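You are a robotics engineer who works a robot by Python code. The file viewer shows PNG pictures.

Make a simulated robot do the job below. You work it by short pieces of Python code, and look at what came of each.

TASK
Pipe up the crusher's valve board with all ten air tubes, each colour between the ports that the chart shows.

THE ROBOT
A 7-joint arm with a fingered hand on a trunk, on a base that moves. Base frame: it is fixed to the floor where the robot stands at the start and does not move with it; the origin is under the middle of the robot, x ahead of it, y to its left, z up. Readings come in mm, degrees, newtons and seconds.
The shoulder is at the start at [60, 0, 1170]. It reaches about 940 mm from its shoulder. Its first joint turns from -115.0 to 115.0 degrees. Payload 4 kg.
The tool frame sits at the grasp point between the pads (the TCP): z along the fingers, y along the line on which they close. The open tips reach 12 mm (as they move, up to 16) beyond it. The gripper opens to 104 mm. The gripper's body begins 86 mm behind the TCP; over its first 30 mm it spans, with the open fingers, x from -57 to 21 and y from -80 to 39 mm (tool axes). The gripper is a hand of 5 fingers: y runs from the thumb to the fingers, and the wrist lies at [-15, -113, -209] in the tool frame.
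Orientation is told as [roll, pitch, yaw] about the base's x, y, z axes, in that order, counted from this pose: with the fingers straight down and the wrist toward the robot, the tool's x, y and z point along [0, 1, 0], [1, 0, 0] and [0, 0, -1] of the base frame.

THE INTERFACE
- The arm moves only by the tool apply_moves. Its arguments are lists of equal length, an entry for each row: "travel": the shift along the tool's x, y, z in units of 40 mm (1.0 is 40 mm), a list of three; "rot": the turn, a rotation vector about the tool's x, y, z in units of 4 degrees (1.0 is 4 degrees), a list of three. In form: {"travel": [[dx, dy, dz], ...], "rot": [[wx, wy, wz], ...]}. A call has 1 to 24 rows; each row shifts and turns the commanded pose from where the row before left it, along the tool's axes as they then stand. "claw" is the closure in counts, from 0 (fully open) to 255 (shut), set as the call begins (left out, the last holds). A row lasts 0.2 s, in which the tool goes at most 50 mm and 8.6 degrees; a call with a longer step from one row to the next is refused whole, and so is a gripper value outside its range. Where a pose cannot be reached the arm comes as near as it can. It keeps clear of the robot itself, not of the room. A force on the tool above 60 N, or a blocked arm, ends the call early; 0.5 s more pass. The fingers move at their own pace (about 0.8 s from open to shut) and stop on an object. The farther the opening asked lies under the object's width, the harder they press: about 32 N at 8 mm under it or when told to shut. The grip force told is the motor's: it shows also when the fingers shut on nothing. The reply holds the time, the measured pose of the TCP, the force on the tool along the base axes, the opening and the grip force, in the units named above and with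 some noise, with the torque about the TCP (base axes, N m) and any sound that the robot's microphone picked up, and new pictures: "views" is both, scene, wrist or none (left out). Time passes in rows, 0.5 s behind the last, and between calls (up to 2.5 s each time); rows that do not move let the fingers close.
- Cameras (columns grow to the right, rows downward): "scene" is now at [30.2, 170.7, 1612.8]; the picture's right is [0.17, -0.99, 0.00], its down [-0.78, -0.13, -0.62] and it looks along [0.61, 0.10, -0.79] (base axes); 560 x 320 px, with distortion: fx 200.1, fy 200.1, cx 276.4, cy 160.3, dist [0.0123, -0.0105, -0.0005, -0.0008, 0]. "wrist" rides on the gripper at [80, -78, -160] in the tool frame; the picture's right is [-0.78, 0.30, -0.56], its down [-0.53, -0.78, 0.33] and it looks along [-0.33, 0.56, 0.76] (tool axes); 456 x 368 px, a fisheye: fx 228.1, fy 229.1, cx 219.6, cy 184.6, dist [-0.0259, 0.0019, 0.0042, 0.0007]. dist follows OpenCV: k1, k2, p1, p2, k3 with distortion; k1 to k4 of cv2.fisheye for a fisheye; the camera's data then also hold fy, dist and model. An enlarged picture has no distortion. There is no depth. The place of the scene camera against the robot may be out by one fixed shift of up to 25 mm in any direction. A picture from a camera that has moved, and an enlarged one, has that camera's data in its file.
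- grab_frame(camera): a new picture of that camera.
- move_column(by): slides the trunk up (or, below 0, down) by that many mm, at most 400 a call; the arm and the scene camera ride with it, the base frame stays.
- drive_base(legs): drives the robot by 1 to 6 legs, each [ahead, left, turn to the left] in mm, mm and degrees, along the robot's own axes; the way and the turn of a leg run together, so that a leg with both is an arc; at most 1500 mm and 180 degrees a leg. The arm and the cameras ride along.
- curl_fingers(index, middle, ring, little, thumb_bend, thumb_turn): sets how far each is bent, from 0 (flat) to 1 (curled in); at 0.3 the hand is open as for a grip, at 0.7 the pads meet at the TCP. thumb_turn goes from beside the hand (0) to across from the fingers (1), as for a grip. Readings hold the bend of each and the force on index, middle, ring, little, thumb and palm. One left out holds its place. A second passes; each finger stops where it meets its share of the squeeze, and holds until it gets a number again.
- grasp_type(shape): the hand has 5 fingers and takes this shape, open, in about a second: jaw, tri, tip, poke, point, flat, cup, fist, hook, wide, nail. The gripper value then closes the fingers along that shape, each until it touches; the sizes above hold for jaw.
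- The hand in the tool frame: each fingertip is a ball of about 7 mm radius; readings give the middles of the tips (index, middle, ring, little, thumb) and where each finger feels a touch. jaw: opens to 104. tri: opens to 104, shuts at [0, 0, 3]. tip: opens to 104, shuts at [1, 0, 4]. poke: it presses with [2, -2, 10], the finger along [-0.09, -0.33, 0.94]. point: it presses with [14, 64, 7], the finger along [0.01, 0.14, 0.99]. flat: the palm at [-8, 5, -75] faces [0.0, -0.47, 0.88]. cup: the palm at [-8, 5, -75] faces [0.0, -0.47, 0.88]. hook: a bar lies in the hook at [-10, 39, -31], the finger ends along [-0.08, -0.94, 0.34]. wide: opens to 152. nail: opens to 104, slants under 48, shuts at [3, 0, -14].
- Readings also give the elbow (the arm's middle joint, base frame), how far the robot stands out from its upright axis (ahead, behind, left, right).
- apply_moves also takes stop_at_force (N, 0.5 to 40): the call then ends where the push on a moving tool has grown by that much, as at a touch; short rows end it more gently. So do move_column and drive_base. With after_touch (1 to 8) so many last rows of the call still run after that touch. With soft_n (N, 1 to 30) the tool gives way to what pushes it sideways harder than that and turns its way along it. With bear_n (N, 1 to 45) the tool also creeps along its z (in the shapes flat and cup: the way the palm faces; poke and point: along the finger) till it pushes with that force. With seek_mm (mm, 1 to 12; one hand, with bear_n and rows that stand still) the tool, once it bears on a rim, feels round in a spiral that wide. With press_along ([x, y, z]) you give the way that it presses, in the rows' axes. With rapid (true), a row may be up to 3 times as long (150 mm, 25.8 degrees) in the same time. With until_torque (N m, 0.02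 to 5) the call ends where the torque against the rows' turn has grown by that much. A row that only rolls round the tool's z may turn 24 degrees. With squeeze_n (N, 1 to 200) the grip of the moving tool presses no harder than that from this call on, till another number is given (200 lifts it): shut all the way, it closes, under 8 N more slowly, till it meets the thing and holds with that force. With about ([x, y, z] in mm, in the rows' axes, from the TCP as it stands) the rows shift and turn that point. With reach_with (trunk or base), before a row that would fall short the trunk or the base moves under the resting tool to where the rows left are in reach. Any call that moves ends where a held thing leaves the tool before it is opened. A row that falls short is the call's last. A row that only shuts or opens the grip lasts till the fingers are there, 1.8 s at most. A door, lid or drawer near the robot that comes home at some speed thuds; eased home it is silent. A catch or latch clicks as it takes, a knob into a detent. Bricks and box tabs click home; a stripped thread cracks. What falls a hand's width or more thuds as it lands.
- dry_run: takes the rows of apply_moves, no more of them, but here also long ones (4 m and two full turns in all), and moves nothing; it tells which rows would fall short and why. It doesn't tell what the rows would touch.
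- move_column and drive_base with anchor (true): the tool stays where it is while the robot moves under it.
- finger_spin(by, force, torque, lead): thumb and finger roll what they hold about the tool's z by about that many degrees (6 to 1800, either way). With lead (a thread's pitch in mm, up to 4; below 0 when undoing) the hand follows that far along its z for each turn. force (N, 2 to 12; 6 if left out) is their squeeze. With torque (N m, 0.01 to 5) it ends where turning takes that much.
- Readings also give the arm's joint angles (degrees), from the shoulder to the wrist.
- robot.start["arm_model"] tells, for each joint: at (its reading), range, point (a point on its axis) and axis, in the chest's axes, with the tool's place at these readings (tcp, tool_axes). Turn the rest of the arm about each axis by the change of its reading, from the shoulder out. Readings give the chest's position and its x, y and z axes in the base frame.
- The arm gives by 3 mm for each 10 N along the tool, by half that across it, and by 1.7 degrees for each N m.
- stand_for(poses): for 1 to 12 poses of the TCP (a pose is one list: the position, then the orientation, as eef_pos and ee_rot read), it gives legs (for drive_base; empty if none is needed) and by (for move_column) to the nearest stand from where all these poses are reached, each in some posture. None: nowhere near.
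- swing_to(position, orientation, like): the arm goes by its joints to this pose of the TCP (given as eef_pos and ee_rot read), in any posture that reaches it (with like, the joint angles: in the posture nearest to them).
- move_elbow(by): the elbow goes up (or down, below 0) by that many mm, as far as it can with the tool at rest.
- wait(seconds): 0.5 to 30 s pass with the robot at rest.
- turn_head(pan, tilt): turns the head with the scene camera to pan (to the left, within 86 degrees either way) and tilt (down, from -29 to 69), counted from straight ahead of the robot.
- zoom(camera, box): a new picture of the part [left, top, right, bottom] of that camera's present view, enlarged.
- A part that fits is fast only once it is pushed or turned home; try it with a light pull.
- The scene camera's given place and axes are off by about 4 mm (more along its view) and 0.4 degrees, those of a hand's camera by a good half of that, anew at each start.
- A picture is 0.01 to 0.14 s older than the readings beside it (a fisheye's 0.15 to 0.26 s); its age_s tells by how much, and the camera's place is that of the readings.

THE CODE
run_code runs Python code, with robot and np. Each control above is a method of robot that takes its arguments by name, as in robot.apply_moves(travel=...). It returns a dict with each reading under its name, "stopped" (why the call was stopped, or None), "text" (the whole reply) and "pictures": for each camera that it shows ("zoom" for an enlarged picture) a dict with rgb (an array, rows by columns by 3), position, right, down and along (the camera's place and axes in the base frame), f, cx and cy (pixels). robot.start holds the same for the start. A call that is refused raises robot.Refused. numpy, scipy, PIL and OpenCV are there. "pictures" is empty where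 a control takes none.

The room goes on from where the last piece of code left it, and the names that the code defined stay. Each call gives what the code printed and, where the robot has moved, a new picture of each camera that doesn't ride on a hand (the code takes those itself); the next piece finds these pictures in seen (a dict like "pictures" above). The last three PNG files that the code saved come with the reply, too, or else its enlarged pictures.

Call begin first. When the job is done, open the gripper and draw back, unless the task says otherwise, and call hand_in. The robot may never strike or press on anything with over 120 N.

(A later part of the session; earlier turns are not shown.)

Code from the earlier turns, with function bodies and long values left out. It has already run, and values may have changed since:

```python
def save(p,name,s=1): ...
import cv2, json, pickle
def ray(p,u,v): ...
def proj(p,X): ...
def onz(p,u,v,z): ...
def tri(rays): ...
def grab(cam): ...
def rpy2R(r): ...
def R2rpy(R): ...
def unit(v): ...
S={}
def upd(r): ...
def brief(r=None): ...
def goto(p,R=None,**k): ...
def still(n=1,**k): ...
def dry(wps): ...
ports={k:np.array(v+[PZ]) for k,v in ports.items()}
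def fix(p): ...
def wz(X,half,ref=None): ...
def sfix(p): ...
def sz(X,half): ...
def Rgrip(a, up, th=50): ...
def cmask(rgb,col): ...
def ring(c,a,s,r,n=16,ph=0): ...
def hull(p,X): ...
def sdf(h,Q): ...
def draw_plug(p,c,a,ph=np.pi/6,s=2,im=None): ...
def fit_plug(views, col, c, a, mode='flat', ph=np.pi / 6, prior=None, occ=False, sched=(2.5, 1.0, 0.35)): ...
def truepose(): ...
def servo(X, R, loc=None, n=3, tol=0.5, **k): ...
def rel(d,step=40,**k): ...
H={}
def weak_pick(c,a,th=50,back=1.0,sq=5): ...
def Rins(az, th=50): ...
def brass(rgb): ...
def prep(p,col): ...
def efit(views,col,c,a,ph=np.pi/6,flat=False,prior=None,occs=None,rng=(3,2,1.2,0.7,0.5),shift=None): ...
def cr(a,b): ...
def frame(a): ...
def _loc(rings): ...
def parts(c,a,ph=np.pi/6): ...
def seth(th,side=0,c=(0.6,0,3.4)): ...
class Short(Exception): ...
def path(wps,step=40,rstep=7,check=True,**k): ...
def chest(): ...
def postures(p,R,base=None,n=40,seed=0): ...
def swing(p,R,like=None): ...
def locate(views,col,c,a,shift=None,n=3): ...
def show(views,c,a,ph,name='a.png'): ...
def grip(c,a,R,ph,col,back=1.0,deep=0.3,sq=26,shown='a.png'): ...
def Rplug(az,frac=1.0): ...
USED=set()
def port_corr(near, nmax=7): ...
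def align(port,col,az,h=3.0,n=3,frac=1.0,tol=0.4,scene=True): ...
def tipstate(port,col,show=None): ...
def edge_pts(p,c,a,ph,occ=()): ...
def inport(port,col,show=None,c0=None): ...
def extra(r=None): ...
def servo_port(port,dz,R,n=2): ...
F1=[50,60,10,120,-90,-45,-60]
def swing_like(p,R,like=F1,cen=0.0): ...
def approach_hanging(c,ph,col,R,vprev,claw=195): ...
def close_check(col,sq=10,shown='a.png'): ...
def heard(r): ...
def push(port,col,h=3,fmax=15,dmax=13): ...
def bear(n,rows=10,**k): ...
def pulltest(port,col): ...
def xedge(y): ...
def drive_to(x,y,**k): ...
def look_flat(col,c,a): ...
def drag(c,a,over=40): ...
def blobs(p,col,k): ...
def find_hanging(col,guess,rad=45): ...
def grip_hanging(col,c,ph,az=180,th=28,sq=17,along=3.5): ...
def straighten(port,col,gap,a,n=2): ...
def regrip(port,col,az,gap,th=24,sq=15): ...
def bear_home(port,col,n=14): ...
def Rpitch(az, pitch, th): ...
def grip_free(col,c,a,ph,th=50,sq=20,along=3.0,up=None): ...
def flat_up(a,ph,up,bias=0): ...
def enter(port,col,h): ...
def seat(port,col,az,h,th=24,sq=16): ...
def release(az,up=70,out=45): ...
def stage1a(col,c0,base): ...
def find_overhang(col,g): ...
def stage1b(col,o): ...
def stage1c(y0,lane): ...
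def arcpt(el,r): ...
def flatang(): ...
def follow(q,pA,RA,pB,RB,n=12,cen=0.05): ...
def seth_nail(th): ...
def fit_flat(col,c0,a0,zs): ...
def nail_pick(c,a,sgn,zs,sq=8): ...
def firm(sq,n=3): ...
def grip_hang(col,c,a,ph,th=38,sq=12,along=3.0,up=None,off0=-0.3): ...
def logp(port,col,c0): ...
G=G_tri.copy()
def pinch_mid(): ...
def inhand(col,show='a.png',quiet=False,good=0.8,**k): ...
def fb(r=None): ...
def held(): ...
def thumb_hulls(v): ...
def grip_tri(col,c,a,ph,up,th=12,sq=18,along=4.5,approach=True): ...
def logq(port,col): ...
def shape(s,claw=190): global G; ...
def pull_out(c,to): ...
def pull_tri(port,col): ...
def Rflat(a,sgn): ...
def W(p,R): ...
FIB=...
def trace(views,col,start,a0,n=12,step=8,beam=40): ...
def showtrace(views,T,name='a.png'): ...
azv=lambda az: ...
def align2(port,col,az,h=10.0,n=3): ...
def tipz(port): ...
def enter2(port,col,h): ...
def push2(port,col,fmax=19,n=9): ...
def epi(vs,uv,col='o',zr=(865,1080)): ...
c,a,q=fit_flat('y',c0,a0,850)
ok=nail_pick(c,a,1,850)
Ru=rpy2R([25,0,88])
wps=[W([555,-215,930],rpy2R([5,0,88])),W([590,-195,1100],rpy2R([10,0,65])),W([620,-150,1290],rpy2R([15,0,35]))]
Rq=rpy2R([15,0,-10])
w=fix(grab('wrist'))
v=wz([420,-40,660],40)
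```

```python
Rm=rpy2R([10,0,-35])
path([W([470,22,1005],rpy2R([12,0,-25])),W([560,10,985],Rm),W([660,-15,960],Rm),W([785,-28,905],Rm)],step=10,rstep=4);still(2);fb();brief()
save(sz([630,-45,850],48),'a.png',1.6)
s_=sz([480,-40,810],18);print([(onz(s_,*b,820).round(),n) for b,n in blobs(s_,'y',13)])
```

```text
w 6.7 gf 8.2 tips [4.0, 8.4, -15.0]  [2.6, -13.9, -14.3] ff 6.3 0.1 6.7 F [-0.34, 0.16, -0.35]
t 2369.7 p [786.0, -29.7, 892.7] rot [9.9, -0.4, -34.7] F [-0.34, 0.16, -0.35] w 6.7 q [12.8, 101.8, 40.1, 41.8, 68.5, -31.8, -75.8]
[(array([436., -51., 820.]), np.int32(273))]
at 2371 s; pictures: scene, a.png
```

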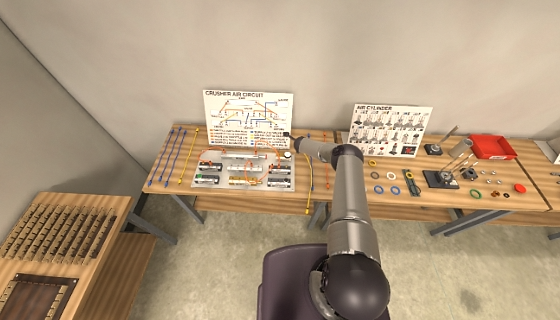

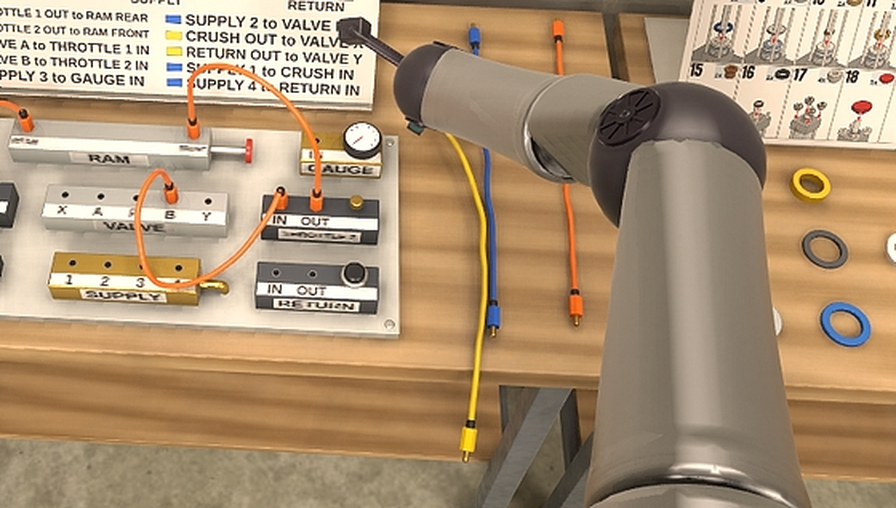

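```python
path([W([812,-30,885],Rm),W([815,-32,873],Rm)],step=5);still(1);fb()
still(4,claw=185);path([(S['p']+[-5,-3,70],S['R'])],step=12)
path([([650,-50,1060],rpy2R([5,0,-10])),([560,-70,1120],rpy2R([0,0,10]))],step=30)
shape('tri',185);swing_like([500,-60,1080],rpy2R([0,0,90]),[20,55,-10,95,-125,-60,20]);brief()
path([([500,-75,950],rpy2R([10,0,90]))],step=25);still(2)
def find_plug(col,guess,rad=45,aguess=(0,0,-1)):
    guess=np.array(guess,float);w=fix(grab('wrist'));dw=np.linalg.norm(guess-w['position'])
    v=wz(guess,min(90,(rad+25)*230/dw),w);s_=sz(guess,max(9,(rad+25)*0.2))
    kv=v['f']/((guess-v['position'])@v['along']);ks=s_['f']/((guess-s_['position'])@s_['along']);best=None
    for a_,n1 in blobs(v,col,int(8.5*kv)|1):
        for b_,n2 in blobs(s_,col,int(8.5*ks)|1):
            X,e=tri([ray(v,*a_),ray(s_,*b_)]);sc=e[0]+0.03*np.linalg.norm(X-guess)
            if X[0]<xedge(X[1])+8 and (best is None or sc<best[0]):best=(sc,X,e)
    if best is None or best[2][0]>5:
        save(np.hstack([v['rgb'],cv2.resize(s_['rgb'],(803,456))]),'a.png');raise Exception('not found %s'%(best,))
    X=best[1];v=wz(X,26,w);s_=sz(X,8)
    # coarse search of the axis
    dirs=FIB[FIB@unit(aguess)>0.35];sc=[]
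    for vv in (v,s_): prep(vv,col)
    for d in dirs:
        s=0
        for vv in (v,s_):
            def val(k,ts):
                uv=proj(vv,X+np.outer(ts,d)).round().astype(int);m=vv['_m'][k];return m[np.clip(uv[:,1],0,m.shape[0]-1),np.clip(uv[:,0],0,m.shape[1]-1)].mean()
            s+=val('sleeve',[-9,-5,5,9])+val('collar',[-14,-16,-18])+0.7*(val('nip',[15,18,20])-val('sleeve',[15,18,20]))+0.5*val('sleeve',[-24,-29])-0.4*val('nip',[26,29])
        sc.append(s)
    a0=dirs[int(np.argmax(sc))]
    c,a,ph=locate([v,s_],col,X,a0,shift=[1e-3,0.8]);show([v,s_],c,a,ph,'c.png');return c,a,ph
c,a,ph=find_plug('y',[450,-45,835],45,(-1,0,-0.5));print(xedge(c[1])-c[0])
```

```text
w 5.5 gf 7.7 tips [2.8, 10.2, -13.3]  [2.7, -12.9, -14.2] ff 7.5 0.1 7.3 F [-0.12, 0.12, -0.03]
t 2391.6 p [500.4, -58.8, 1080.6] rot [0.0, -0.1, 89.9] F [-0.6, 0.3, 0.8] w 28.1 q [9.8, 55.2, -11.3, 96.5, -124.3, -58.0, 30.0]
plug c [452.13 -68.86 844.64] a [-0.97 -0.04 -0.23] q [0.98 0.77] shift [ 0.   -0.   -0.12  0.25]
43.23557128570491
at 2394 s; pictures: scene, c.png
```

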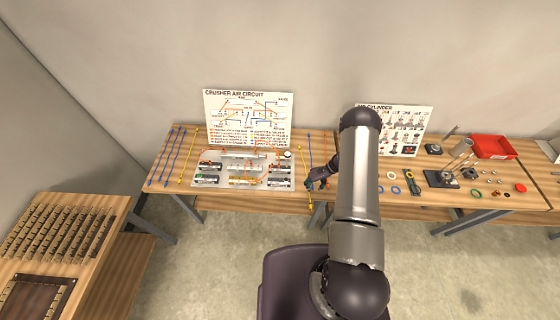

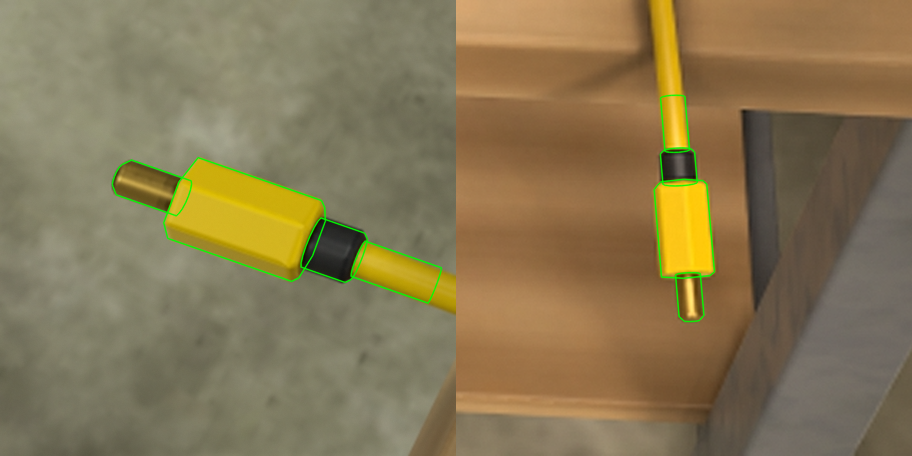

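```python
def grip_tri(col,c,a,ph,up,th=52,sq=12,along=5.0,claw=180):
    a=unit(a);R=Rgrip(a,up,th);al_=R.T@a;d=R@unit(cr(al_,(0,1,0)));g=c-along*a;print('rpy',R2rpy(R))
    path([(g-45*d-R@G,R)],step=20,claw=claw);servo(g-18*d,R,n=1,step=9)
    for k in range(2):
        err=servo(g,R,step=4,n=2)-g
        v=wz(c,32);o=efit([v],col,c,a,ph,occs=[thumb_hulls(v)],prior=lambda cc,aa:(cc-c)/2.0,rng=(4,2,1,0.5));show([v],*o[:3],name='b.png')
        q=o[0]-(v['p']+v['R']@G);print('  open: along %.1f off %.1f y %.1f'%(q@a,q@d,q@R[:,1]),'q %.2f'%o[3][0],'moved',R.T@(o[0]-c),'F',S['r']['mean force'])
        if o[3][0]<0.45 or np.linalg.norm(o[0]-c)>7: print('PLUG NOT WHERE EXPECTED');return False
        if k or (abs(q@d)<1.5 and abs(q@R[:,1])<2 and abs(q@a-along)<1.3):break
        g=g+err+0.65*d*(q@d)+R[:,1]*(q@R[:,1])+0.8*a*(q@a-along)
    H.update(c=G+along*al_,a=al_,ph=o[2])
    r=still(7,claw=255,squeeze_n=sq);fb();inhand(col,'c.png',good=0.7)
    ff=r['finger forces'];return min(ff[0],ff[1])>2 and ff[4]>5 and H['along']>2.5 and H['q']>0.6
ok=grip_tri('y',c,a,ph,[0,0,1]);print(ok);upd(robot.wait(seconds=2));fb();inhand('y','c.png')
```

```text
rpy [24.65  0.   92.08]
  open: along 5.4 off -0.1 y 0.7 q 0.96 moved [-0.94  0.03 -0.58] F [0.2, 0.01, 0.17]
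  w 3.3 gf 8.7 tips [8.4, 9.1, 4.0] [-7.2, 9.7, 5.3] [0.0, -12.2, 2.9] ff 3.3 6.1 8.9 F [0.02, -0.11, 0.01]
inhand c [ 4.27 -0.56  7.95] theta 50.7 side -3.4 along 5.6 off 0.8 world a [-0.96 -0.1  -0.26] q 0.79
True
  w 3.3 gf 8.5 tips [8.4, 9.1, 4.0] [-7.2, 9.7, 5.3] [0.0, -12.2, 2.9] ff 3.3 6.0 8.7 F [-0.05, -0.02, 0.13]
inhand c [ 4.41 -0.84  7.42] theta 50.5 side -3.3 along 5.4 off 0.3 world a [-0.96 -0.1  -0.26] q 0.89
at 2404 s; pictures: scene, b.png, c.png
```

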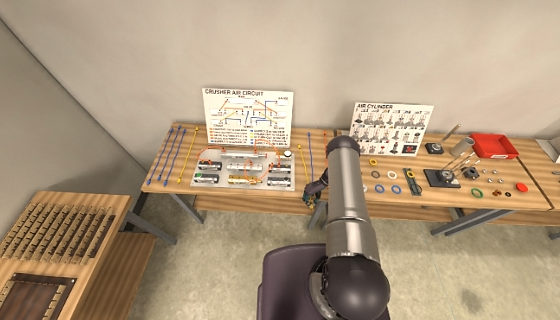

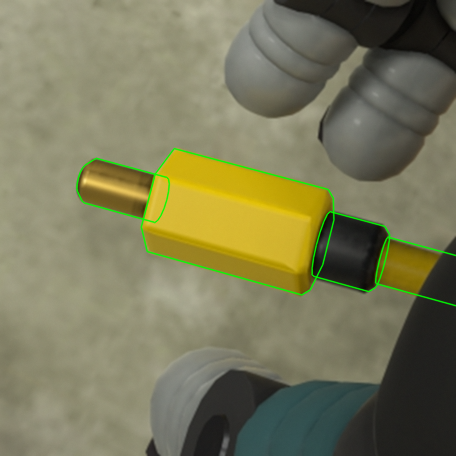

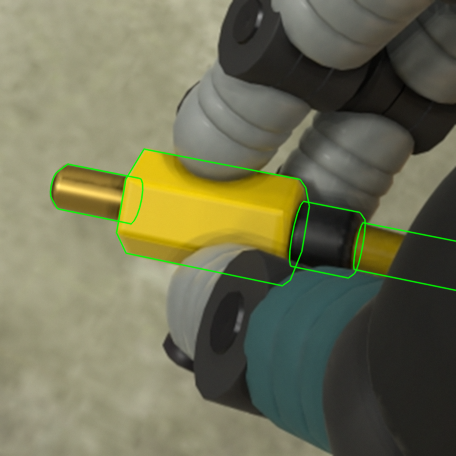

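```python
path([W([460,-69,900],rpy2R([20,0,90])),W([540,-70,1080],rpy2R([5,0,75])),W([600,-60,1270],rpy2R([0,0,55]))],step=12,rstep=4);fb();assert held()
inhand('y','c.png');upd(robot.wait(seconds=5));fb();inhand('y','c.png');brief();save(grab('wrist'),'w.png',1.5)
```

```text
w 0.5 gf 8.4 tips [9.4, 7.2, 3.9] [-7.2, 9.7, 5.3] [0.7, -11.0, 3.8] ff 4.8 6.6 8.4 F [-0.3, -0.7, -0.8]
inhand c [ 5.43 -1.42  7.48] theta 59.2 side -4.1 along 5.6 off 0.5 world a [-0.74  0.44 -0.51] q 0.85
  w 0.4 gf 7.8 tips [8.1, 8.1, 3.8] [-7.2, 9.7, 5.3] [0.7, -11.0, 3.8] ff 4.5 6.0 8.3 F [0.01, -0.02, -0.41]
inhand c [ 5.17 -1.36  8.75] theta 59.7 side -3.7 along 6.4 off 1.6 world a [-0.74  0.44 -0.5 ] q 0.86
t 2419.0 p [599.2, -60.8, 1274.3] rot [0.2, -0.2, 54.9] F [0.01, -0.02, -0.41] w 0.4 q [1.9, 35.3, -19.9, 91.0, -121.9, -58.4, 74.7]
at 2420 s; pictures: scene, c.png, w.png
```

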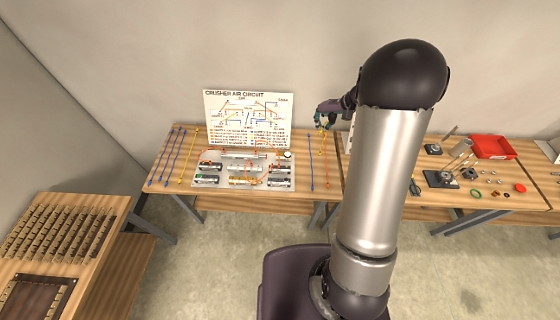

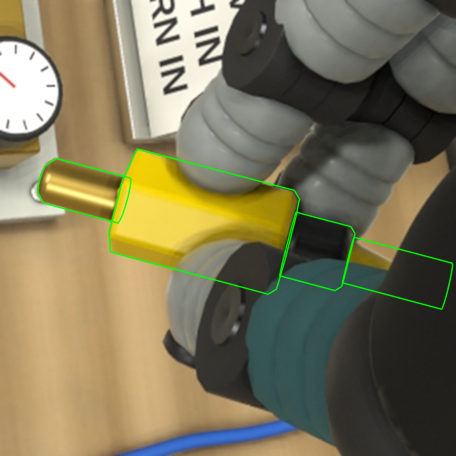

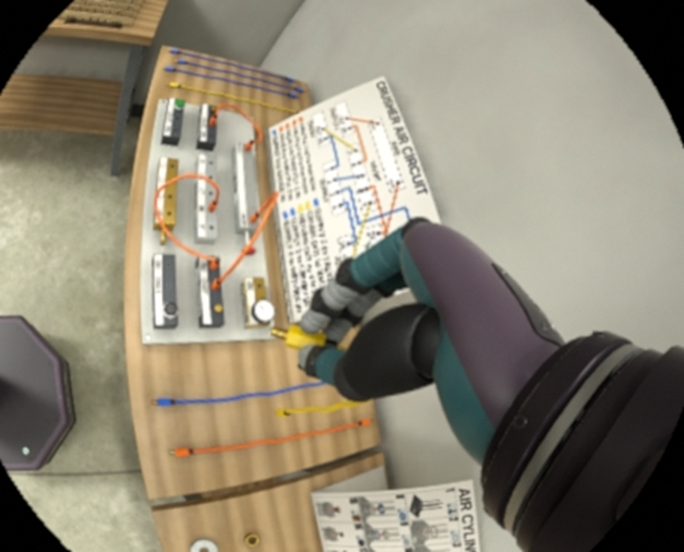

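```python
P=ports['Rout'];Ra=rpy2R([0,0,-10]);Rb=rpy2R([-25,0,-10]);Rc=Rins(78,58)
q=np.array(S['r']['joint angles']);cp=chest()[0]
seq=[W([560,20,1280],Ra),W([430,60,1280],Ra),W([430,120,1010],Ra),W([500,115,1000],Rb),W(P+[0,0,50],Rc),W(P+[0,0,17],Rc)]
for b in [cp,(10,130,1395),(10,270,1395),(10,270,1300),(10,0,1300)]:
    b=np.array(b,float);qq,m=follow(q,S['p']-cp,S['R'],S['p']-b,S['R']);pp,RR=S['p']-b,S['R'];out=[]
    for p,R in seq: qq,m=follow(qq,pp,RR,p-b,R);pp,RR=p-b,R;out.append((qq.round().astype(int).tolist(),round(m)))
    print(b,out[1],out[2],out[-1])
print(dry(seq).split('\n')[0])
```

```text
[  22.6  -33.6 1392.8] ([-96, 68, -105, 134, -94, -54, 142], 0) ([-75, 73, -39, 124, -3, -23, 78], 0) ([-54, 106, -37, 46, -23, 61, 64], 0)
[  10.  130. 1395.] ([-66, 35, -95, 134, -93, -38, 103], 0) ([-38, 72, -34, 129, -10, -47, 53], 0) ([-53, 111, -51, 66, -12, 36, 60], 0)
[  10.  270. 1395.] ([-23, 31, -75, 123, -95, -47, 85], 0) ([-2, 68, -32, 123, -29, -53, 37], 0) ([-46, 120, -63, 72, 7, 19, 48], 0)
[  10.  270. 1300.] ([-38, 36, -100, 116, -105, -64, 100], 0) ([-12, 54, -46, 130, -46, -49, 50], 0) ([-48, 106, -61, 86, 0, 13, 43], 0)
[  10.    0. 1300.] ([-85, 71, -123, 126, -102, -74, 139], 0) ([-78, 61, -54, 132, -34, -24, 97], 0) ([-55, 91, -36, 65, -30, 53, 63], 0)
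every row is in reach
at 2423 s; pictures: scene
```

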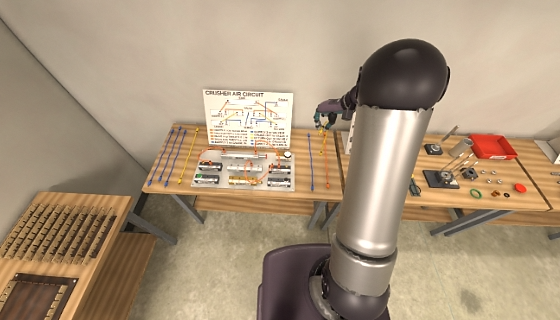

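```python
def base_to(x,y):
    cp,CA=chest();d=CA.T@np.array([x-cp[0],y-cp[1],0]);r=upd(robot.drive_base(legs=[[float(d[0]),float(d[1]),0]],anchor=True))
    if r['stopped']: print('base:',r['stopped'])
    return r
base_to(10,240);fb()
path([W([570,-50,1280],Ra),W([430,0,1280],Ra)],step=13,rstep=5);fb();assert held()
path([W([425,110,1015],Ra)],step=18);upd(robot.move_column(by=-70,anchor=True));still(1);fb();brief();inhand('y','c.png')
save(grab('wrist'),'w.png',1.5)
```

```text
w 0.4 gf 8.1 tips [8.1, 8.1, 3.8] [-7.2, 9.7, 5.3] [0.7, -11.0, 3.8] ff 4.4 6.0 8.2 F [0.3, -0.7, -0.1]
  w 0.4 gf 8.1 tips [8.1, 8.1, 3.8] [-7.2, 9.7, 5.3] [0.7, -11.0, 3.8] ff 4.2 5.7 8.0 F [0.9, 0.9, -0.5]
  w 0.5 gf 8.7 tips [8.0, 6.4, 4.3] [-7.2, 9.7, 5.3] [0.7, -11.0, 3.8] ff 4.1 5.6 8.0 F [-0.76, -0.33, 0.03]
t 2442.2 p [425.6, 107.8, 1020.8] rot [-0.4, -0.2, -10.0] F [-0.76, -0.33, 0.03] w 0.5 q [1.9, 48.6, -27.6, 131.2, -34.3, -41.8, 31.6]
inhand c [ 5.79 -0.99  8.13] theta 59.4 side -4.0 along 6.5 off 0.6 world a [ 0.08  0.85 -0.51] q 0.77
at 2443 s; pictures: scene, c.png, w.png
```

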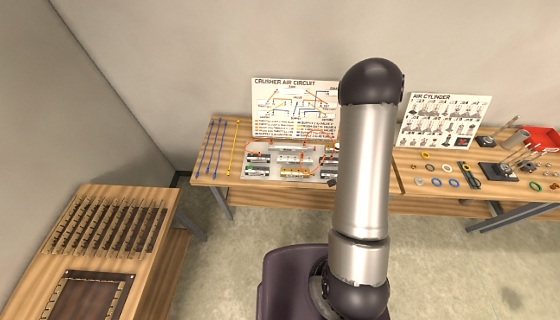

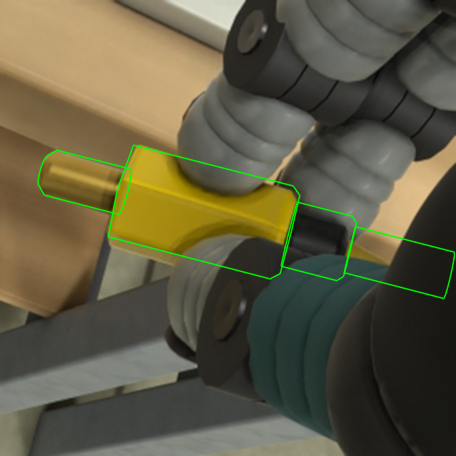

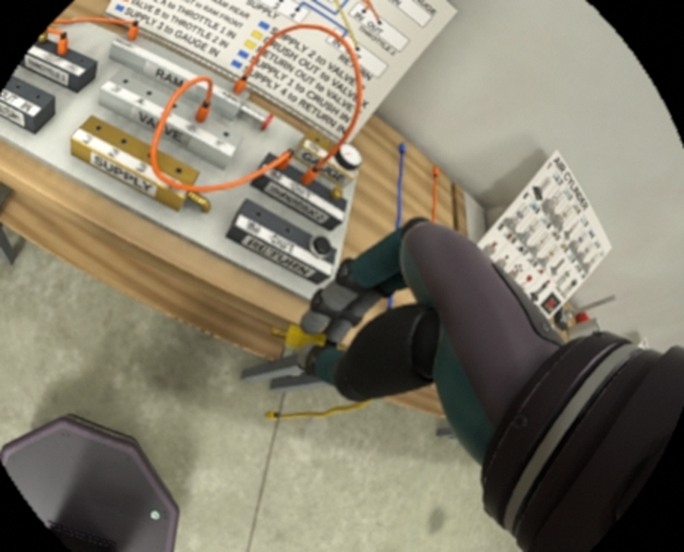

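```python
Rc=Rins(98,59)
path([W([500,112,1005],rpy2R([-20,0,0])),W([555,104,985],rpy2R([-45,0,5])),W(P+[0,0,62],Rc)],step=7,rstep=3);still(2);fb();brief();inhand('y','c.png')
save(grab('wrist'),'w.png',1.5);save(sz([560,80,900],35),'a.png',1.5)
```

```text
w 0.2 gf 8.3 tips [8.2, 7.9, 4.3] [-8.5, 6.8, 5.2] [1.5, -11.4, 3.7] ff 4.2 5.3 8.9 F [0.24, 0.0, -0.54]
t 2453.0 p [578.7, 104.9, 954.9] rot [-58.8, 0.3, 7.8] F [0.24, 0.0, -0.54] w 0.2 q [-53.5, 104.9, -58.6, 100.1, 28.6, -13.5, 7.4]
inhand c [ 6.38 -1.29  8.7 ] theta 61.0 side 5.9 along 7.3 off 1.0 world a [ 0.09  0.05 -0.99] q 0.61
at 2453 s; pictures: scene, c.png, w.png, a.png
```

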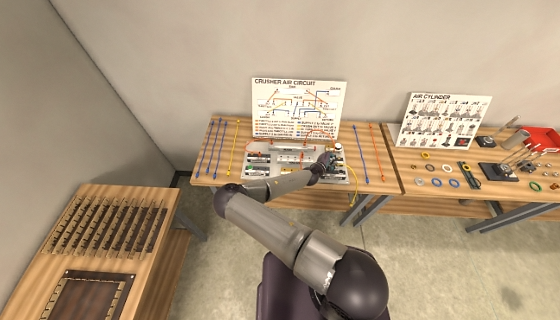

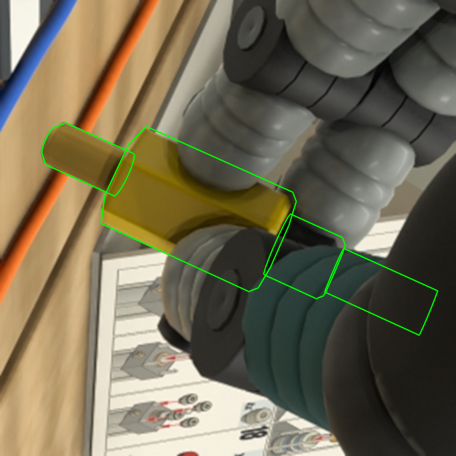

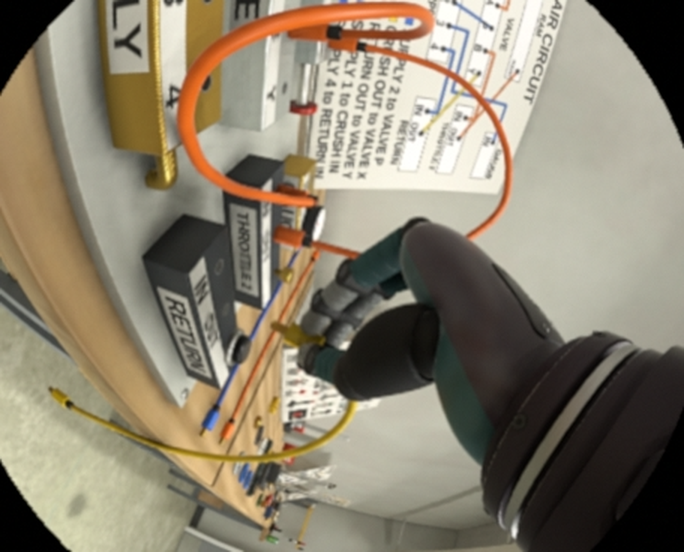

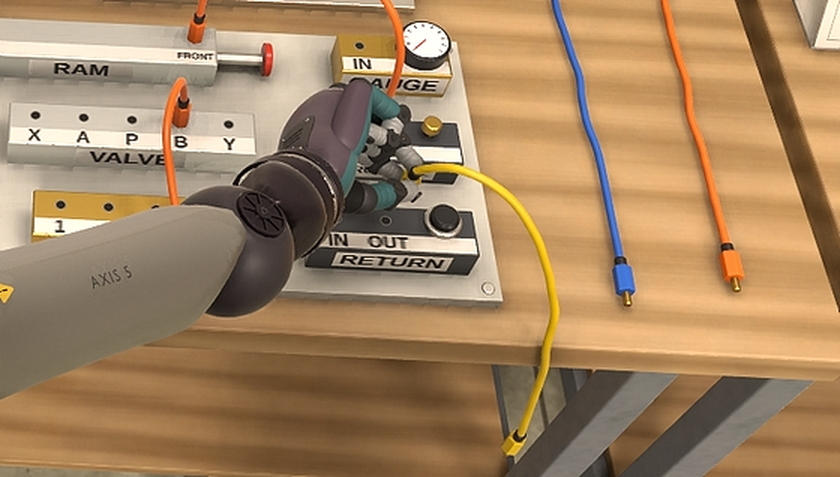

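```python
_cmask0=cmask
def cmask(rgb,col):
    if col!='y': return _cmask0(rgb,col)
    hsv=cv2.cvtColor(np.ascontiguousarray(rgb).astype(np.float32)/255,cv2.COLOR_RGB2HSV);h,s,v=hsv[...,0],hsv[...,1],hsv[...,2]
    sg=lambda x:1/(1+np.exp(-np.clip(x,-30,30)))
    return sg((s-0.70)/0.03)*sg((h-44.5)/1.0)*sg((62-h)/2)*sg((v-0.2)/0.03)
inhand('y','c.png');hsv=cv2.cvtColor(H['v']['rgb'].astype(np.float32)/255,cv2.COLOR_RGB2HSV);print(hsv[190,150],hsv[225,135],hsv[155,85])
h=align2('Rout','y',98);gap,a=enter2('Rout','y',h)
```

```text
inhand c [ 6.21 -1.57  9.  ] theta 61.9 side 6.8 along 7.3 off 1.4 world a [ 0.11  0.07 -0.99] q 0.80
[45.88  0.79  0.51] [48.08  0.88  0.65] [41.48  0.69  0.46]
tip-port [ 0.78  0.97 31.15] tilt 7.2 th 61.9 side 6.8 along 7.3 q 0.81 4 F [0.24, 0.0, -0.54]
tip-port [ 1.13 -1.83  9.89] tilt 3.8 th 58.6 side 8.1 along 7.3 q 0.83 1 F [0.38, -0.09, -0.77]
tip-port [-1.85  1.24  9.04] tilt 3.8 th 62.1 side 6.6 along 7.3 q 0.86 3 F [0.0, -0.5, -0.13]
tip-port [ 1.77 -1.11 10.58] tilt 3.7 th 58.9 side 8.1 along 7.3 q 0.84 0 F [0.05, -0.12, -0.59]
final tip-port [-1.17 -0.28  2.69] 1
  depth 0.9 [-0.99 -0.31  0.95]
  depth 1.6 [0.32 1.04 2.27]
  depth 4.2 [0.27 1.03 3.01]
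  depth 4.2 [0.11 0.74 3.85]
  depth 5.2 [-0.73  0.66  6.46]
  depth 4.9 [0.08 0.51 7.17]
  gap 5.2 a [ 0.  0. -1.] q 0.83 F [0.48, 0.51, 6.6] G-axis [1.7  5.63 8.19] []
  w 0.1 gf 12.3 tips [10.1, 6.0, 3.6] [-9.0, 6.8, 5.3] [1.5, -11.4, 3.7] ff 6.5 8.9 14.4 F [0.48, 0.51, 6.6]
at 2473 s; pictures: scene, c.png, a.png, b.png
```

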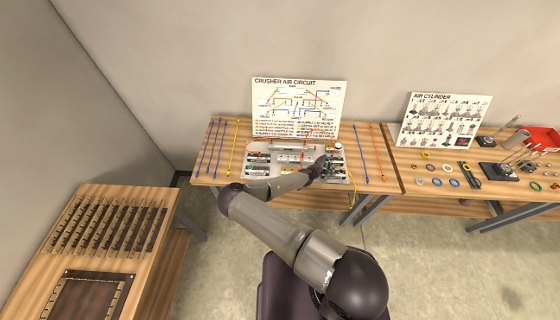

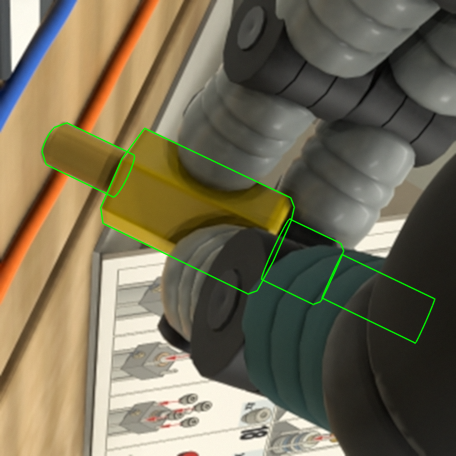

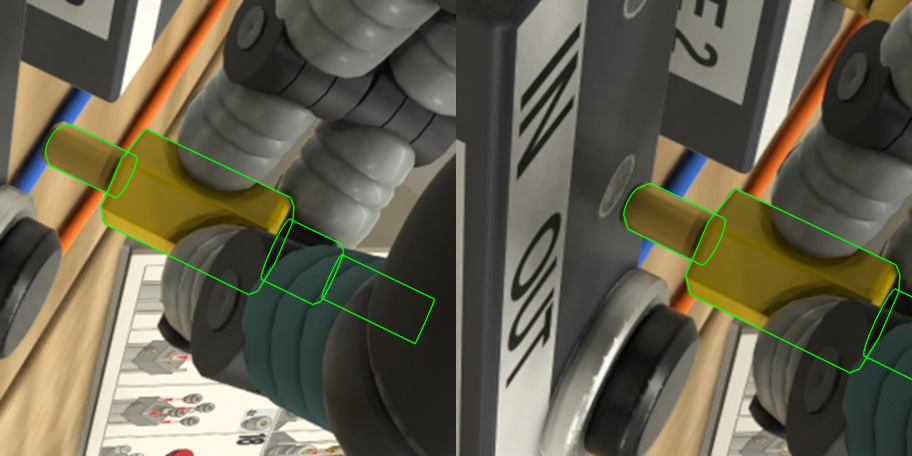

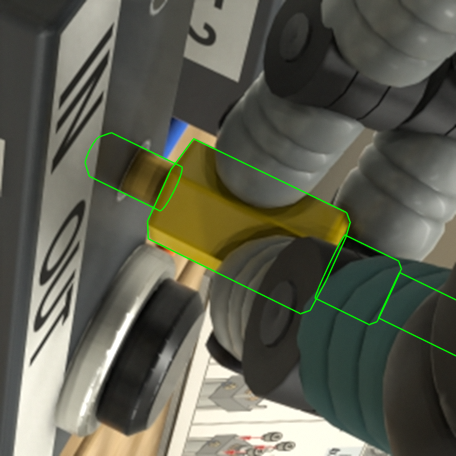

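```python
import time, inspect
sn,gap=push2('Rout','y')
print(sn,gap)
if sn: print(pull_tri('Rout','y'), S['r']['mean force'])
```

```text
push [-0.2   0.7   9.77] []
  push [-0.2   1.1  11.87] []
  push [ 0.4   1.4  10.17] ['heard: snap']
  gap -0.1 a [-0.03 -0.03 -1.  ] q 0.68 F [0.28, 0.98, 9.21] G-axis [2.33 5.45 7.29] []
  w 0.1 gf 12.1 tips [8.8, 5.0, 3.8] [-9.4, 5.6, 4.8] [0.4, -12.2, 4.2] ff 5.6 11.0 15.0 F [0.28, 0.98, 9.21]
True -0.08487114426168318
  gap -0.1 a [-0.02  0.06 -1.  ] q 0.79 F [-0.6, 0.81, -4.84] G-axis [0.83 5.96 9.26] []
-0.08373844885989001 [-0.6, 0.81, -4.84]
at 2481 s; pictures: scene, c.png
```

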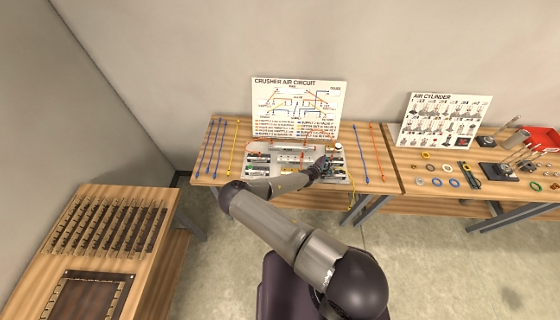

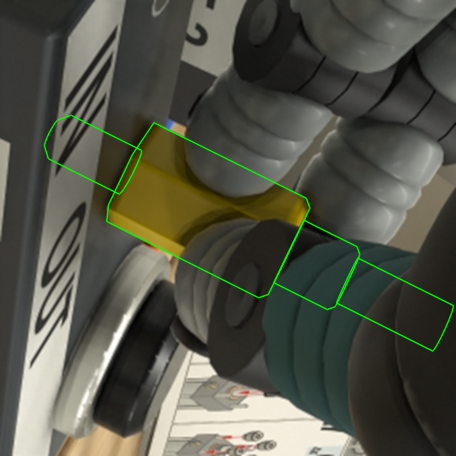

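```python
rel([0,0,-1.5]);still(4,claw=195);USED.add('Rout');fb()
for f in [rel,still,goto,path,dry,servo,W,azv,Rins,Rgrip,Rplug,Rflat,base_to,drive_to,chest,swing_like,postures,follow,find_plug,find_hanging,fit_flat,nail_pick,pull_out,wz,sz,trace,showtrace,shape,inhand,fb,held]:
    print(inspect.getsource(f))
print(S['p'],R2rpy(S['R']),G)
```

```text
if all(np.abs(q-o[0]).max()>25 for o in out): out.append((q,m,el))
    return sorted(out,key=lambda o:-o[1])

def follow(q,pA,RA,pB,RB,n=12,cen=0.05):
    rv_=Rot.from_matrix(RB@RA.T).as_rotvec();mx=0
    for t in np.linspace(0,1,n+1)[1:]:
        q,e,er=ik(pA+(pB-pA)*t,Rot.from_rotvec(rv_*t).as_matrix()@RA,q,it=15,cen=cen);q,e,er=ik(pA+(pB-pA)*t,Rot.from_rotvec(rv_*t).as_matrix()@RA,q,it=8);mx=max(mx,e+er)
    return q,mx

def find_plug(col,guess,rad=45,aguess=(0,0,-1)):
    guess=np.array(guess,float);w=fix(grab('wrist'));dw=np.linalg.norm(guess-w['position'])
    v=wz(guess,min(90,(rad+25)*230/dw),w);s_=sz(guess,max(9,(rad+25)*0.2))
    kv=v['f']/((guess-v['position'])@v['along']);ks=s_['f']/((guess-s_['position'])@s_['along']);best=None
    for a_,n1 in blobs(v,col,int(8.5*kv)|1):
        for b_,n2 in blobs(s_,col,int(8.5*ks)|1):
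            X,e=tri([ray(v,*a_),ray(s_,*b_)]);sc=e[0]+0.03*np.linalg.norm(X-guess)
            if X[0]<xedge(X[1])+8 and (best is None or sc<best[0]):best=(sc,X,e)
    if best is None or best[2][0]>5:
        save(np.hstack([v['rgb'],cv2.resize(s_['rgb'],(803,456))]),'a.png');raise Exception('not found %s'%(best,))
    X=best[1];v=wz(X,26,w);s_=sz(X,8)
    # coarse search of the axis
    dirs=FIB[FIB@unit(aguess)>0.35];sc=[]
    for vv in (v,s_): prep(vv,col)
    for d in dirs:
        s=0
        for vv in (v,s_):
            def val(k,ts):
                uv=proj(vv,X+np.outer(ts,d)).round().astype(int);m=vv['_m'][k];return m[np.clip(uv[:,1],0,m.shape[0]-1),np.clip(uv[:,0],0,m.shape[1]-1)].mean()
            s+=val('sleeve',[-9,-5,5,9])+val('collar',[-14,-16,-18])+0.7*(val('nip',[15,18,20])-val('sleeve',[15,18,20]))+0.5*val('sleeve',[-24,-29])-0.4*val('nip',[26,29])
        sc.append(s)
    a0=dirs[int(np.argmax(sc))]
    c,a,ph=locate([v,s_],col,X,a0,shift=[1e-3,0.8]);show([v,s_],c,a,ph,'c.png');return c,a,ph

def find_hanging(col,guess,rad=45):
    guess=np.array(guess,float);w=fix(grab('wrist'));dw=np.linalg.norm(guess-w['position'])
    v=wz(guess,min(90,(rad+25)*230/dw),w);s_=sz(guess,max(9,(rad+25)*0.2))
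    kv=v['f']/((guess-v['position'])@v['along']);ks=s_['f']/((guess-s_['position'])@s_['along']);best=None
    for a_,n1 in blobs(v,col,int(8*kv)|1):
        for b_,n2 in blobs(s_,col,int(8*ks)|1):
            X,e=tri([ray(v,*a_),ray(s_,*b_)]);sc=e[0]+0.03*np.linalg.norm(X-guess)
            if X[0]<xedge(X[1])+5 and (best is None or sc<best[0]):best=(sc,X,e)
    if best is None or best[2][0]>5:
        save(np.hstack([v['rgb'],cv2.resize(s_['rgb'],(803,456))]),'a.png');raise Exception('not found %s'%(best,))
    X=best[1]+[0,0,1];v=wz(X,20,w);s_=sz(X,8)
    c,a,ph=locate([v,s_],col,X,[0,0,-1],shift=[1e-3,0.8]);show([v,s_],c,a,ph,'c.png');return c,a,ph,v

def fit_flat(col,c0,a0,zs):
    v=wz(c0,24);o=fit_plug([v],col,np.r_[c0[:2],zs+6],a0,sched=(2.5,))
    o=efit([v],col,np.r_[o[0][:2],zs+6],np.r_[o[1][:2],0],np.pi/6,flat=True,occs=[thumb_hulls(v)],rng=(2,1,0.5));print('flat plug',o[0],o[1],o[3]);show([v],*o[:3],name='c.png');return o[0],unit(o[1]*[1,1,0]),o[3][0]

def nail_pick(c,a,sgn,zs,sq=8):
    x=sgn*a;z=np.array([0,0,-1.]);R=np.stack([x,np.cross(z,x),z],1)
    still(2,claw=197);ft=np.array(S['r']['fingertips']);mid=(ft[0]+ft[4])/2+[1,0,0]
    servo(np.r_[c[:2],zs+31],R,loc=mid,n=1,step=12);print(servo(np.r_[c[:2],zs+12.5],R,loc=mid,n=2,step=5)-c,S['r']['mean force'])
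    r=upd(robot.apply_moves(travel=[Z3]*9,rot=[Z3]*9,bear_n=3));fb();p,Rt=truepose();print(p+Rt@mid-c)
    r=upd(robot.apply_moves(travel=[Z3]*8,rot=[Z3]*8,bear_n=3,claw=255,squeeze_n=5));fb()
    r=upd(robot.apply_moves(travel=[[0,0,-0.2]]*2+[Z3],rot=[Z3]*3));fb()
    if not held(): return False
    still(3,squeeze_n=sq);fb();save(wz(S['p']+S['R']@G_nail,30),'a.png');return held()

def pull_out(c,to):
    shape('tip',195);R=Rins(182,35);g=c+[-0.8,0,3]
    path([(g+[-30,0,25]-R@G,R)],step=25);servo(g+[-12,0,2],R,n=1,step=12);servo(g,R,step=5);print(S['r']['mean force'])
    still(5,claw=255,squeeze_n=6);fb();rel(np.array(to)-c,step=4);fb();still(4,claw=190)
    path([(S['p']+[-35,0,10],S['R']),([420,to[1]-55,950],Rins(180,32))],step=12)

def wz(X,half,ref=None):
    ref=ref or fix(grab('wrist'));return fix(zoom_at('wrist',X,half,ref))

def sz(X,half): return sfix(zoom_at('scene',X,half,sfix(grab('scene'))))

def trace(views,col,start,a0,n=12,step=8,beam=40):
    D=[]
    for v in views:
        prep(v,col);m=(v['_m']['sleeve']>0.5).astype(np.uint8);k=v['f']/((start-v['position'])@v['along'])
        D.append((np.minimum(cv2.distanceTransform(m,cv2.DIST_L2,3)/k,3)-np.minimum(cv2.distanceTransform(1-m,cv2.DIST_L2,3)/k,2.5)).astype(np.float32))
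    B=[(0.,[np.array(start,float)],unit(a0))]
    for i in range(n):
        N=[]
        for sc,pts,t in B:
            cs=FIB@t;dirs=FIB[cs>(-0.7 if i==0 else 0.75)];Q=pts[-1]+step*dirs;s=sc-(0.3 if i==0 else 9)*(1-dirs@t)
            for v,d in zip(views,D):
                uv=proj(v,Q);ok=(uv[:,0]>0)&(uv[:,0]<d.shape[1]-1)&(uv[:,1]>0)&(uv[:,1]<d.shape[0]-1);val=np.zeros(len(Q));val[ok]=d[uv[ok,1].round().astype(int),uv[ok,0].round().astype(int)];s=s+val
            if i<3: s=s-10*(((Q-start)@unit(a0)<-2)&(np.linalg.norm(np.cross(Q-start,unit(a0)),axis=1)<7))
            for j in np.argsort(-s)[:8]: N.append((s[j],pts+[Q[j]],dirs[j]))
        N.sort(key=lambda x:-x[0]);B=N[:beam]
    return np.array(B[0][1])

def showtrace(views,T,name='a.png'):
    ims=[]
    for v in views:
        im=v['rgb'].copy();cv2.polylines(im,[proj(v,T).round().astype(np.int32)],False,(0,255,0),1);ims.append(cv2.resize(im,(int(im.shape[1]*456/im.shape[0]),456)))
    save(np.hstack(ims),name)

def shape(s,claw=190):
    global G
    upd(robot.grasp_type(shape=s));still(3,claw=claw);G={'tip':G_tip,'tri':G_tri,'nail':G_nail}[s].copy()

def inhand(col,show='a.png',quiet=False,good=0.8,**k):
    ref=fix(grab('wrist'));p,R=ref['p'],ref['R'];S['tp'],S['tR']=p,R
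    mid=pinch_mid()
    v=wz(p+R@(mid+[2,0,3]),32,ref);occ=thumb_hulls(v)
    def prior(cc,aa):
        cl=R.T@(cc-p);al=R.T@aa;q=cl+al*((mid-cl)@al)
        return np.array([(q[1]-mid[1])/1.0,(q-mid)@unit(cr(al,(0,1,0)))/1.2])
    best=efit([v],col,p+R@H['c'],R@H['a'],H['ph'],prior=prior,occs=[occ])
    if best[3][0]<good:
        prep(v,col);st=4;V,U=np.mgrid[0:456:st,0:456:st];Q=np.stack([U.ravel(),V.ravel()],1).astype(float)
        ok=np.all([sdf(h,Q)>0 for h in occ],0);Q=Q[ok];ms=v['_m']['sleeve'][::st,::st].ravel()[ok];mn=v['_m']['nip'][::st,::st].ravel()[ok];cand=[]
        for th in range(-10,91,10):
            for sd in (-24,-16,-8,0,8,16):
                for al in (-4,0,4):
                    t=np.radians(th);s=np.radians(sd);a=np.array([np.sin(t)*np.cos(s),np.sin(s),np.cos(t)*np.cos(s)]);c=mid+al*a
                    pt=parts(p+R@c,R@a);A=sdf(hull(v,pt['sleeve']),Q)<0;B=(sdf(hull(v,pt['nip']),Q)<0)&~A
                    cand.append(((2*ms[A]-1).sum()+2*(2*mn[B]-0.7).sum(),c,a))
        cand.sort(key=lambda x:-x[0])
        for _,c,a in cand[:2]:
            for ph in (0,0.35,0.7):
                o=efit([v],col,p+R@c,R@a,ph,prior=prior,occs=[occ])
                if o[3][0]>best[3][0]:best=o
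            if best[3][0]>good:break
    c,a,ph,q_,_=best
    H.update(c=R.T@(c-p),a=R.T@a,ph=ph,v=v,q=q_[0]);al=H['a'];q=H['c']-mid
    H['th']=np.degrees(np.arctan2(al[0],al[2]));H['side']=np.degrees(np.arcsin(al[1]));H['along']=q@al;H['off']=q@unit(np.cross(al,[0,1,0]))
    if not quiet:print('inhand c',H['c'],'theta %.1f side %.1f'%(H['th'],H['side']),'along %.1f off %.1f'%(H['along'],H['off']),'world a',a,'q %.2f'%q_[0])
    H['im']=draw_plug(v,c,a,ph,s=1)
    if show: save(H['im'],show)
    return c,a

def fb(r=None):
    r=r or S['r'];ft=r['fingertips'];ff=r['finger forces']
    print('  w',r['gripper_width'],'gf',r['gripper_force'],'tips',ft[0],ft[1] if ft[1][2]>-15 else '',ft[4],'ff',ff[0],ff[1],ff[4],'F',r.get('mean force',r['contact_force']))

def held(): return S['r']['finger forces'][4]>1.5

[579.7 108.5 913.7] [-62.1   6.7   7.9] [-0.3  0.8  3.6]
at 2483 s; pictures: scene
```

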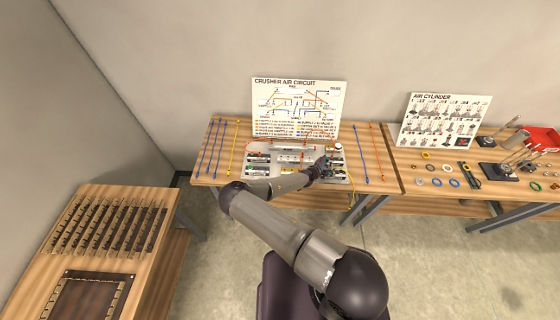

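```python
fb()
```

```text
  w 26.2 gf 0.1 tips [8.4, 19.6, 4.1] [-9.7, 20.2, 4.2] [-0.2, -20.9, 3.2] ff 0.0 0.0 0.0 F [-0.2, -0.22, -0.44]
at 2483 s; pictures: none, as the robot has not moved
```

```python
rel(azv(100)*28+[0,0,12],step=6);print(S['r']['contact_force'])
rel(azv(125)*30+[0,0,35],step=10);print(S['r']['contact_force'])
rel([-90,0,50],step=20);print(S['p'],S['r']['contact_force'])
w=fix(grab('wrist'));s=sz(np.array([560,30,880.]),45)
save(w,'a.png');save(s,'b.png')
```

```text
[0.8, -0.8, 0.0]
[-0.7, 0.2, -0.1]
[ 467.7  163.2 1009.2] [-0.4, -0.6, 0.5]
at 2488 s; pictures: scene, a.png, b.png
```

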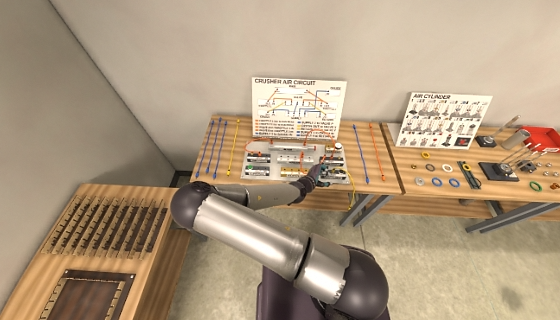

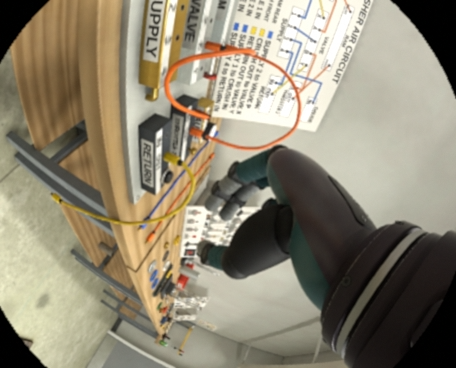

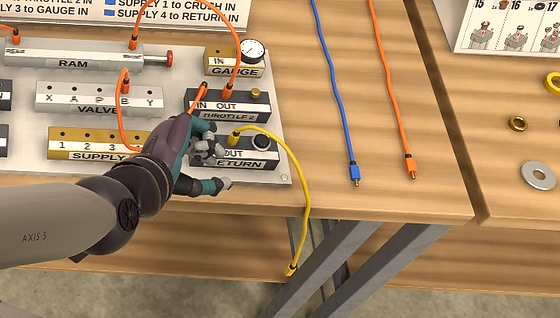

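```python
X,e=tri([ray(w,56,198),ray(s,291,269)]);print(X,e)
c,a,ph=find_plug('y',X,30);print(c,a,ph,xedge(c[1]))
print(chest()[0],S['r']['joint angles'] if 'joint angles' in S['r'] else S['r'].keys())
print(F1)
```

```text
[470.53 -30.21 681.81] [2.035928585815386, 2.035928585815356]
Traceback (most recent call last):
  File "code238", line 2, in <module>
    c,a,ph=find_plug('y',X,30);print(c,a,ph,xedge(c[1]))
           ~~~~~~~~~^^^^^^^^^^
  File "code226", line 15, in find_plug
    save(np.hstack([v['rgb'],cv2.resize(s_['rgb'],(803,456))]),'a.png');raise Exception('not found %s'%(best,))
                                                                        ^^^^^^^^^^^^^^^^^^^^^^^^^^^^^^^^^^^^^^^
Exception: not found None
at 2488 s; pictures: a.png
```

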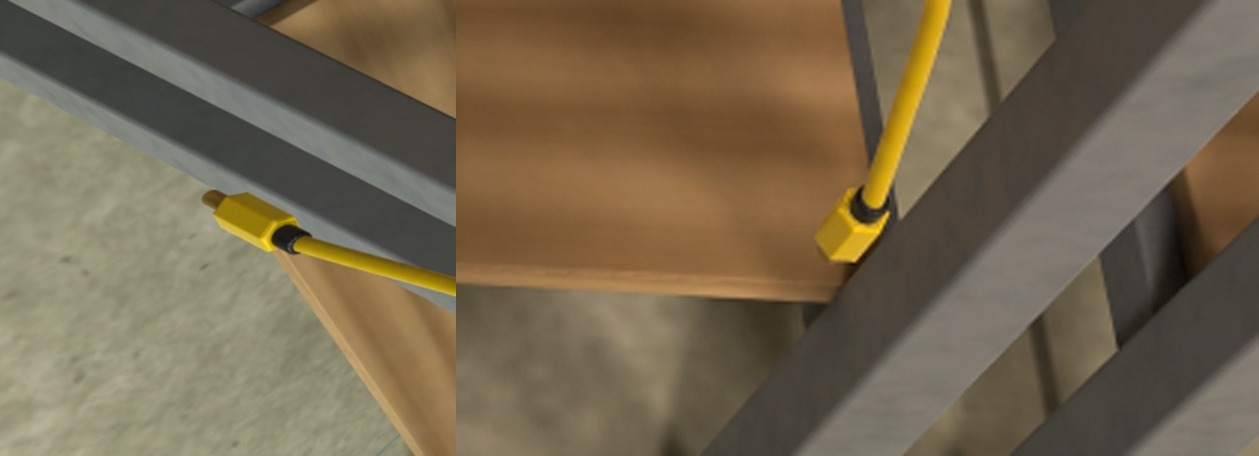

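```python
print(F1, list(S['r'].keys()))
rel([-40,0,90],step=30)
r=drive_to(10,90);print(r['stopped'],chest()[0],S['p'])
for o in postures(np.array([470,-30,690.]),Rins(180,48),base=[10,90,1100]):print(o[0].round(),round(o[1]),o[2].round())
print()
for o in postures(np.array([667,212,910.]),Rins(175,50),base=[10,90,1250]):print(o[0].round(),round(o[1]),o[2].round())
```

```text
[50, 60, 10, 120, -90, -45, -60] ['stopped', 'text', 'clock', 'eef_pos', 'ee_rot', 'contact_force', 'wrist_torque', 'gripper_width', 'gripper_force', 'shape', 'bend', 'finger forces', 'fingertips', 'joint angles', 'elbow', "joints allow a turn about the tool's z of", 'trunk travel left (down, up)', 'robot x, y, heading', 'stands out', 'chest position', 'chest axes', 'head pan, tilt', 'pictures']
None [   9.7   88.4 1323. ] [ 427.5    3.2 1101.9]
[ 52.  76.  10. 104.  84.  48. 120.] 48 [ 277. -180. 1186.]
[ 39.  75.  -4. 104. -86. -61. -60.] 48 [ 334. -123. 1190.]
[ 100.  111.   59.  104.  -57.   27. -138.] 12 [  15. -234.  976.]
[101. 113.  60. 104. 118. -30.  45.] 11 [   7. -227.  961.]
[ -35.  155.  -83.  104. -146.  114. -155.] 0 [190. 174. 783.]

[  4.  68.   9.  94. -48. -40. -54.] 58 [ 393.   66. 1383.]
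[-21.  70. -22.  94. -41. -56. -31.] 58 [ 378.  205. 1368.]
[ 50. 125.  88.  94.  48. -32. 126.] 30 [ 256. -132. 1052.]
[ 22.  74.  33.  94. 135.  26. 103.] 29 [ 381.  -40. 1345.]
[  49.  115.   80.   94. -135.   25.  -40.] 29 [ 280. -150. 1102.]
[ -52.  144. -110.   94. -163.   76. -126.] 1 [198. 250. 967.]
[ -50.  100.  -66.   94.  164.   77. -172.] 0 [ 291.  353. 1190.]
at 2491 s; pictures: scene
```

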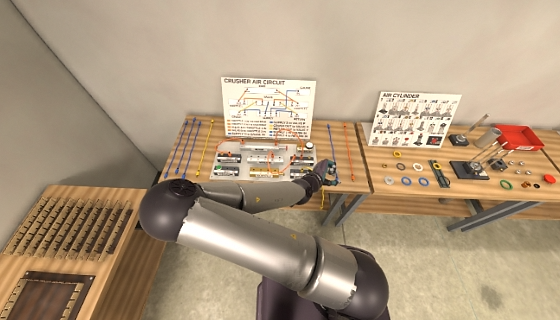

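```python
r=swing_like([430,-30,1100],Rins(180,40));print(S['p'],S['r']['joint angles'],r['stopped'])
path([([385,-60,1000],Rins(180,45))],step=35)
r=upd(robot.move_column(by=-200));print(S['p'],chest()[0],S['r']['joint angles'],S['r']['stands out'])
save(fix(grab('wrist')),'a.png')
```

```text
[ 430.3  -28.6 1098.8] [50.0, 38.0, 6.9, 123.1, -109.9, -52.1, -29.6] None
[385.8 -61.1 802. ] [  10.    83.4 1124.7] [60.6, 58.4, 5.2, 118.9, -107.4, -52.4, -54.1] [399.0, 276.0, 276.0, 339.0]
at 2501 s; pictures: scene, a.png
```

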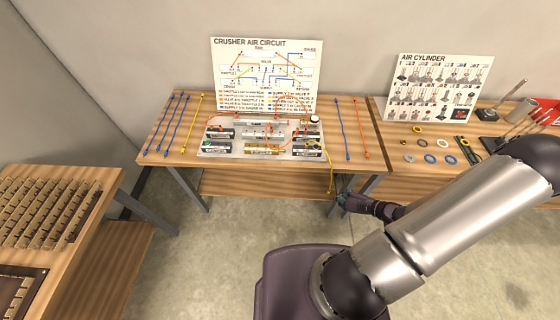

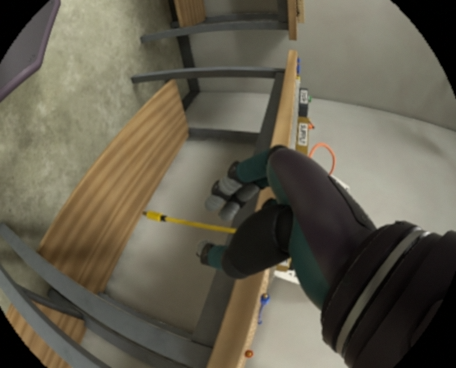

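```python
path([([400,-45,745],Rins(180,45))],step=25,claw=180);still(3)
c,a,ph=find_plug('y',X,30);print(c,a,ph,xedge(c[1]),S['r']['joint angles'])
```

```text
Traceback (most recent call last):
  File "code241", line 2, in <module>
    c,a,ph=find_plug('y',X,30);print(c,a,ph,xedge(c[1]),S['r']['joint angles'])
           ~~~~~~~~~^^^^^^^^^^
  File "code226", line 15, in find_plug
    save(np.hstack([v['rgb'],cv2.resize(s_['rgb'],(803,456))]),'a.png');raise Exception('not found %s'%(best,))
                                                                        ^^^^^^^^^^^^^^^^^^^^^^^^^^^^^^^^^^^^^^^
Exception: not found None
at 2503 s; pictures: scene, a.png
```

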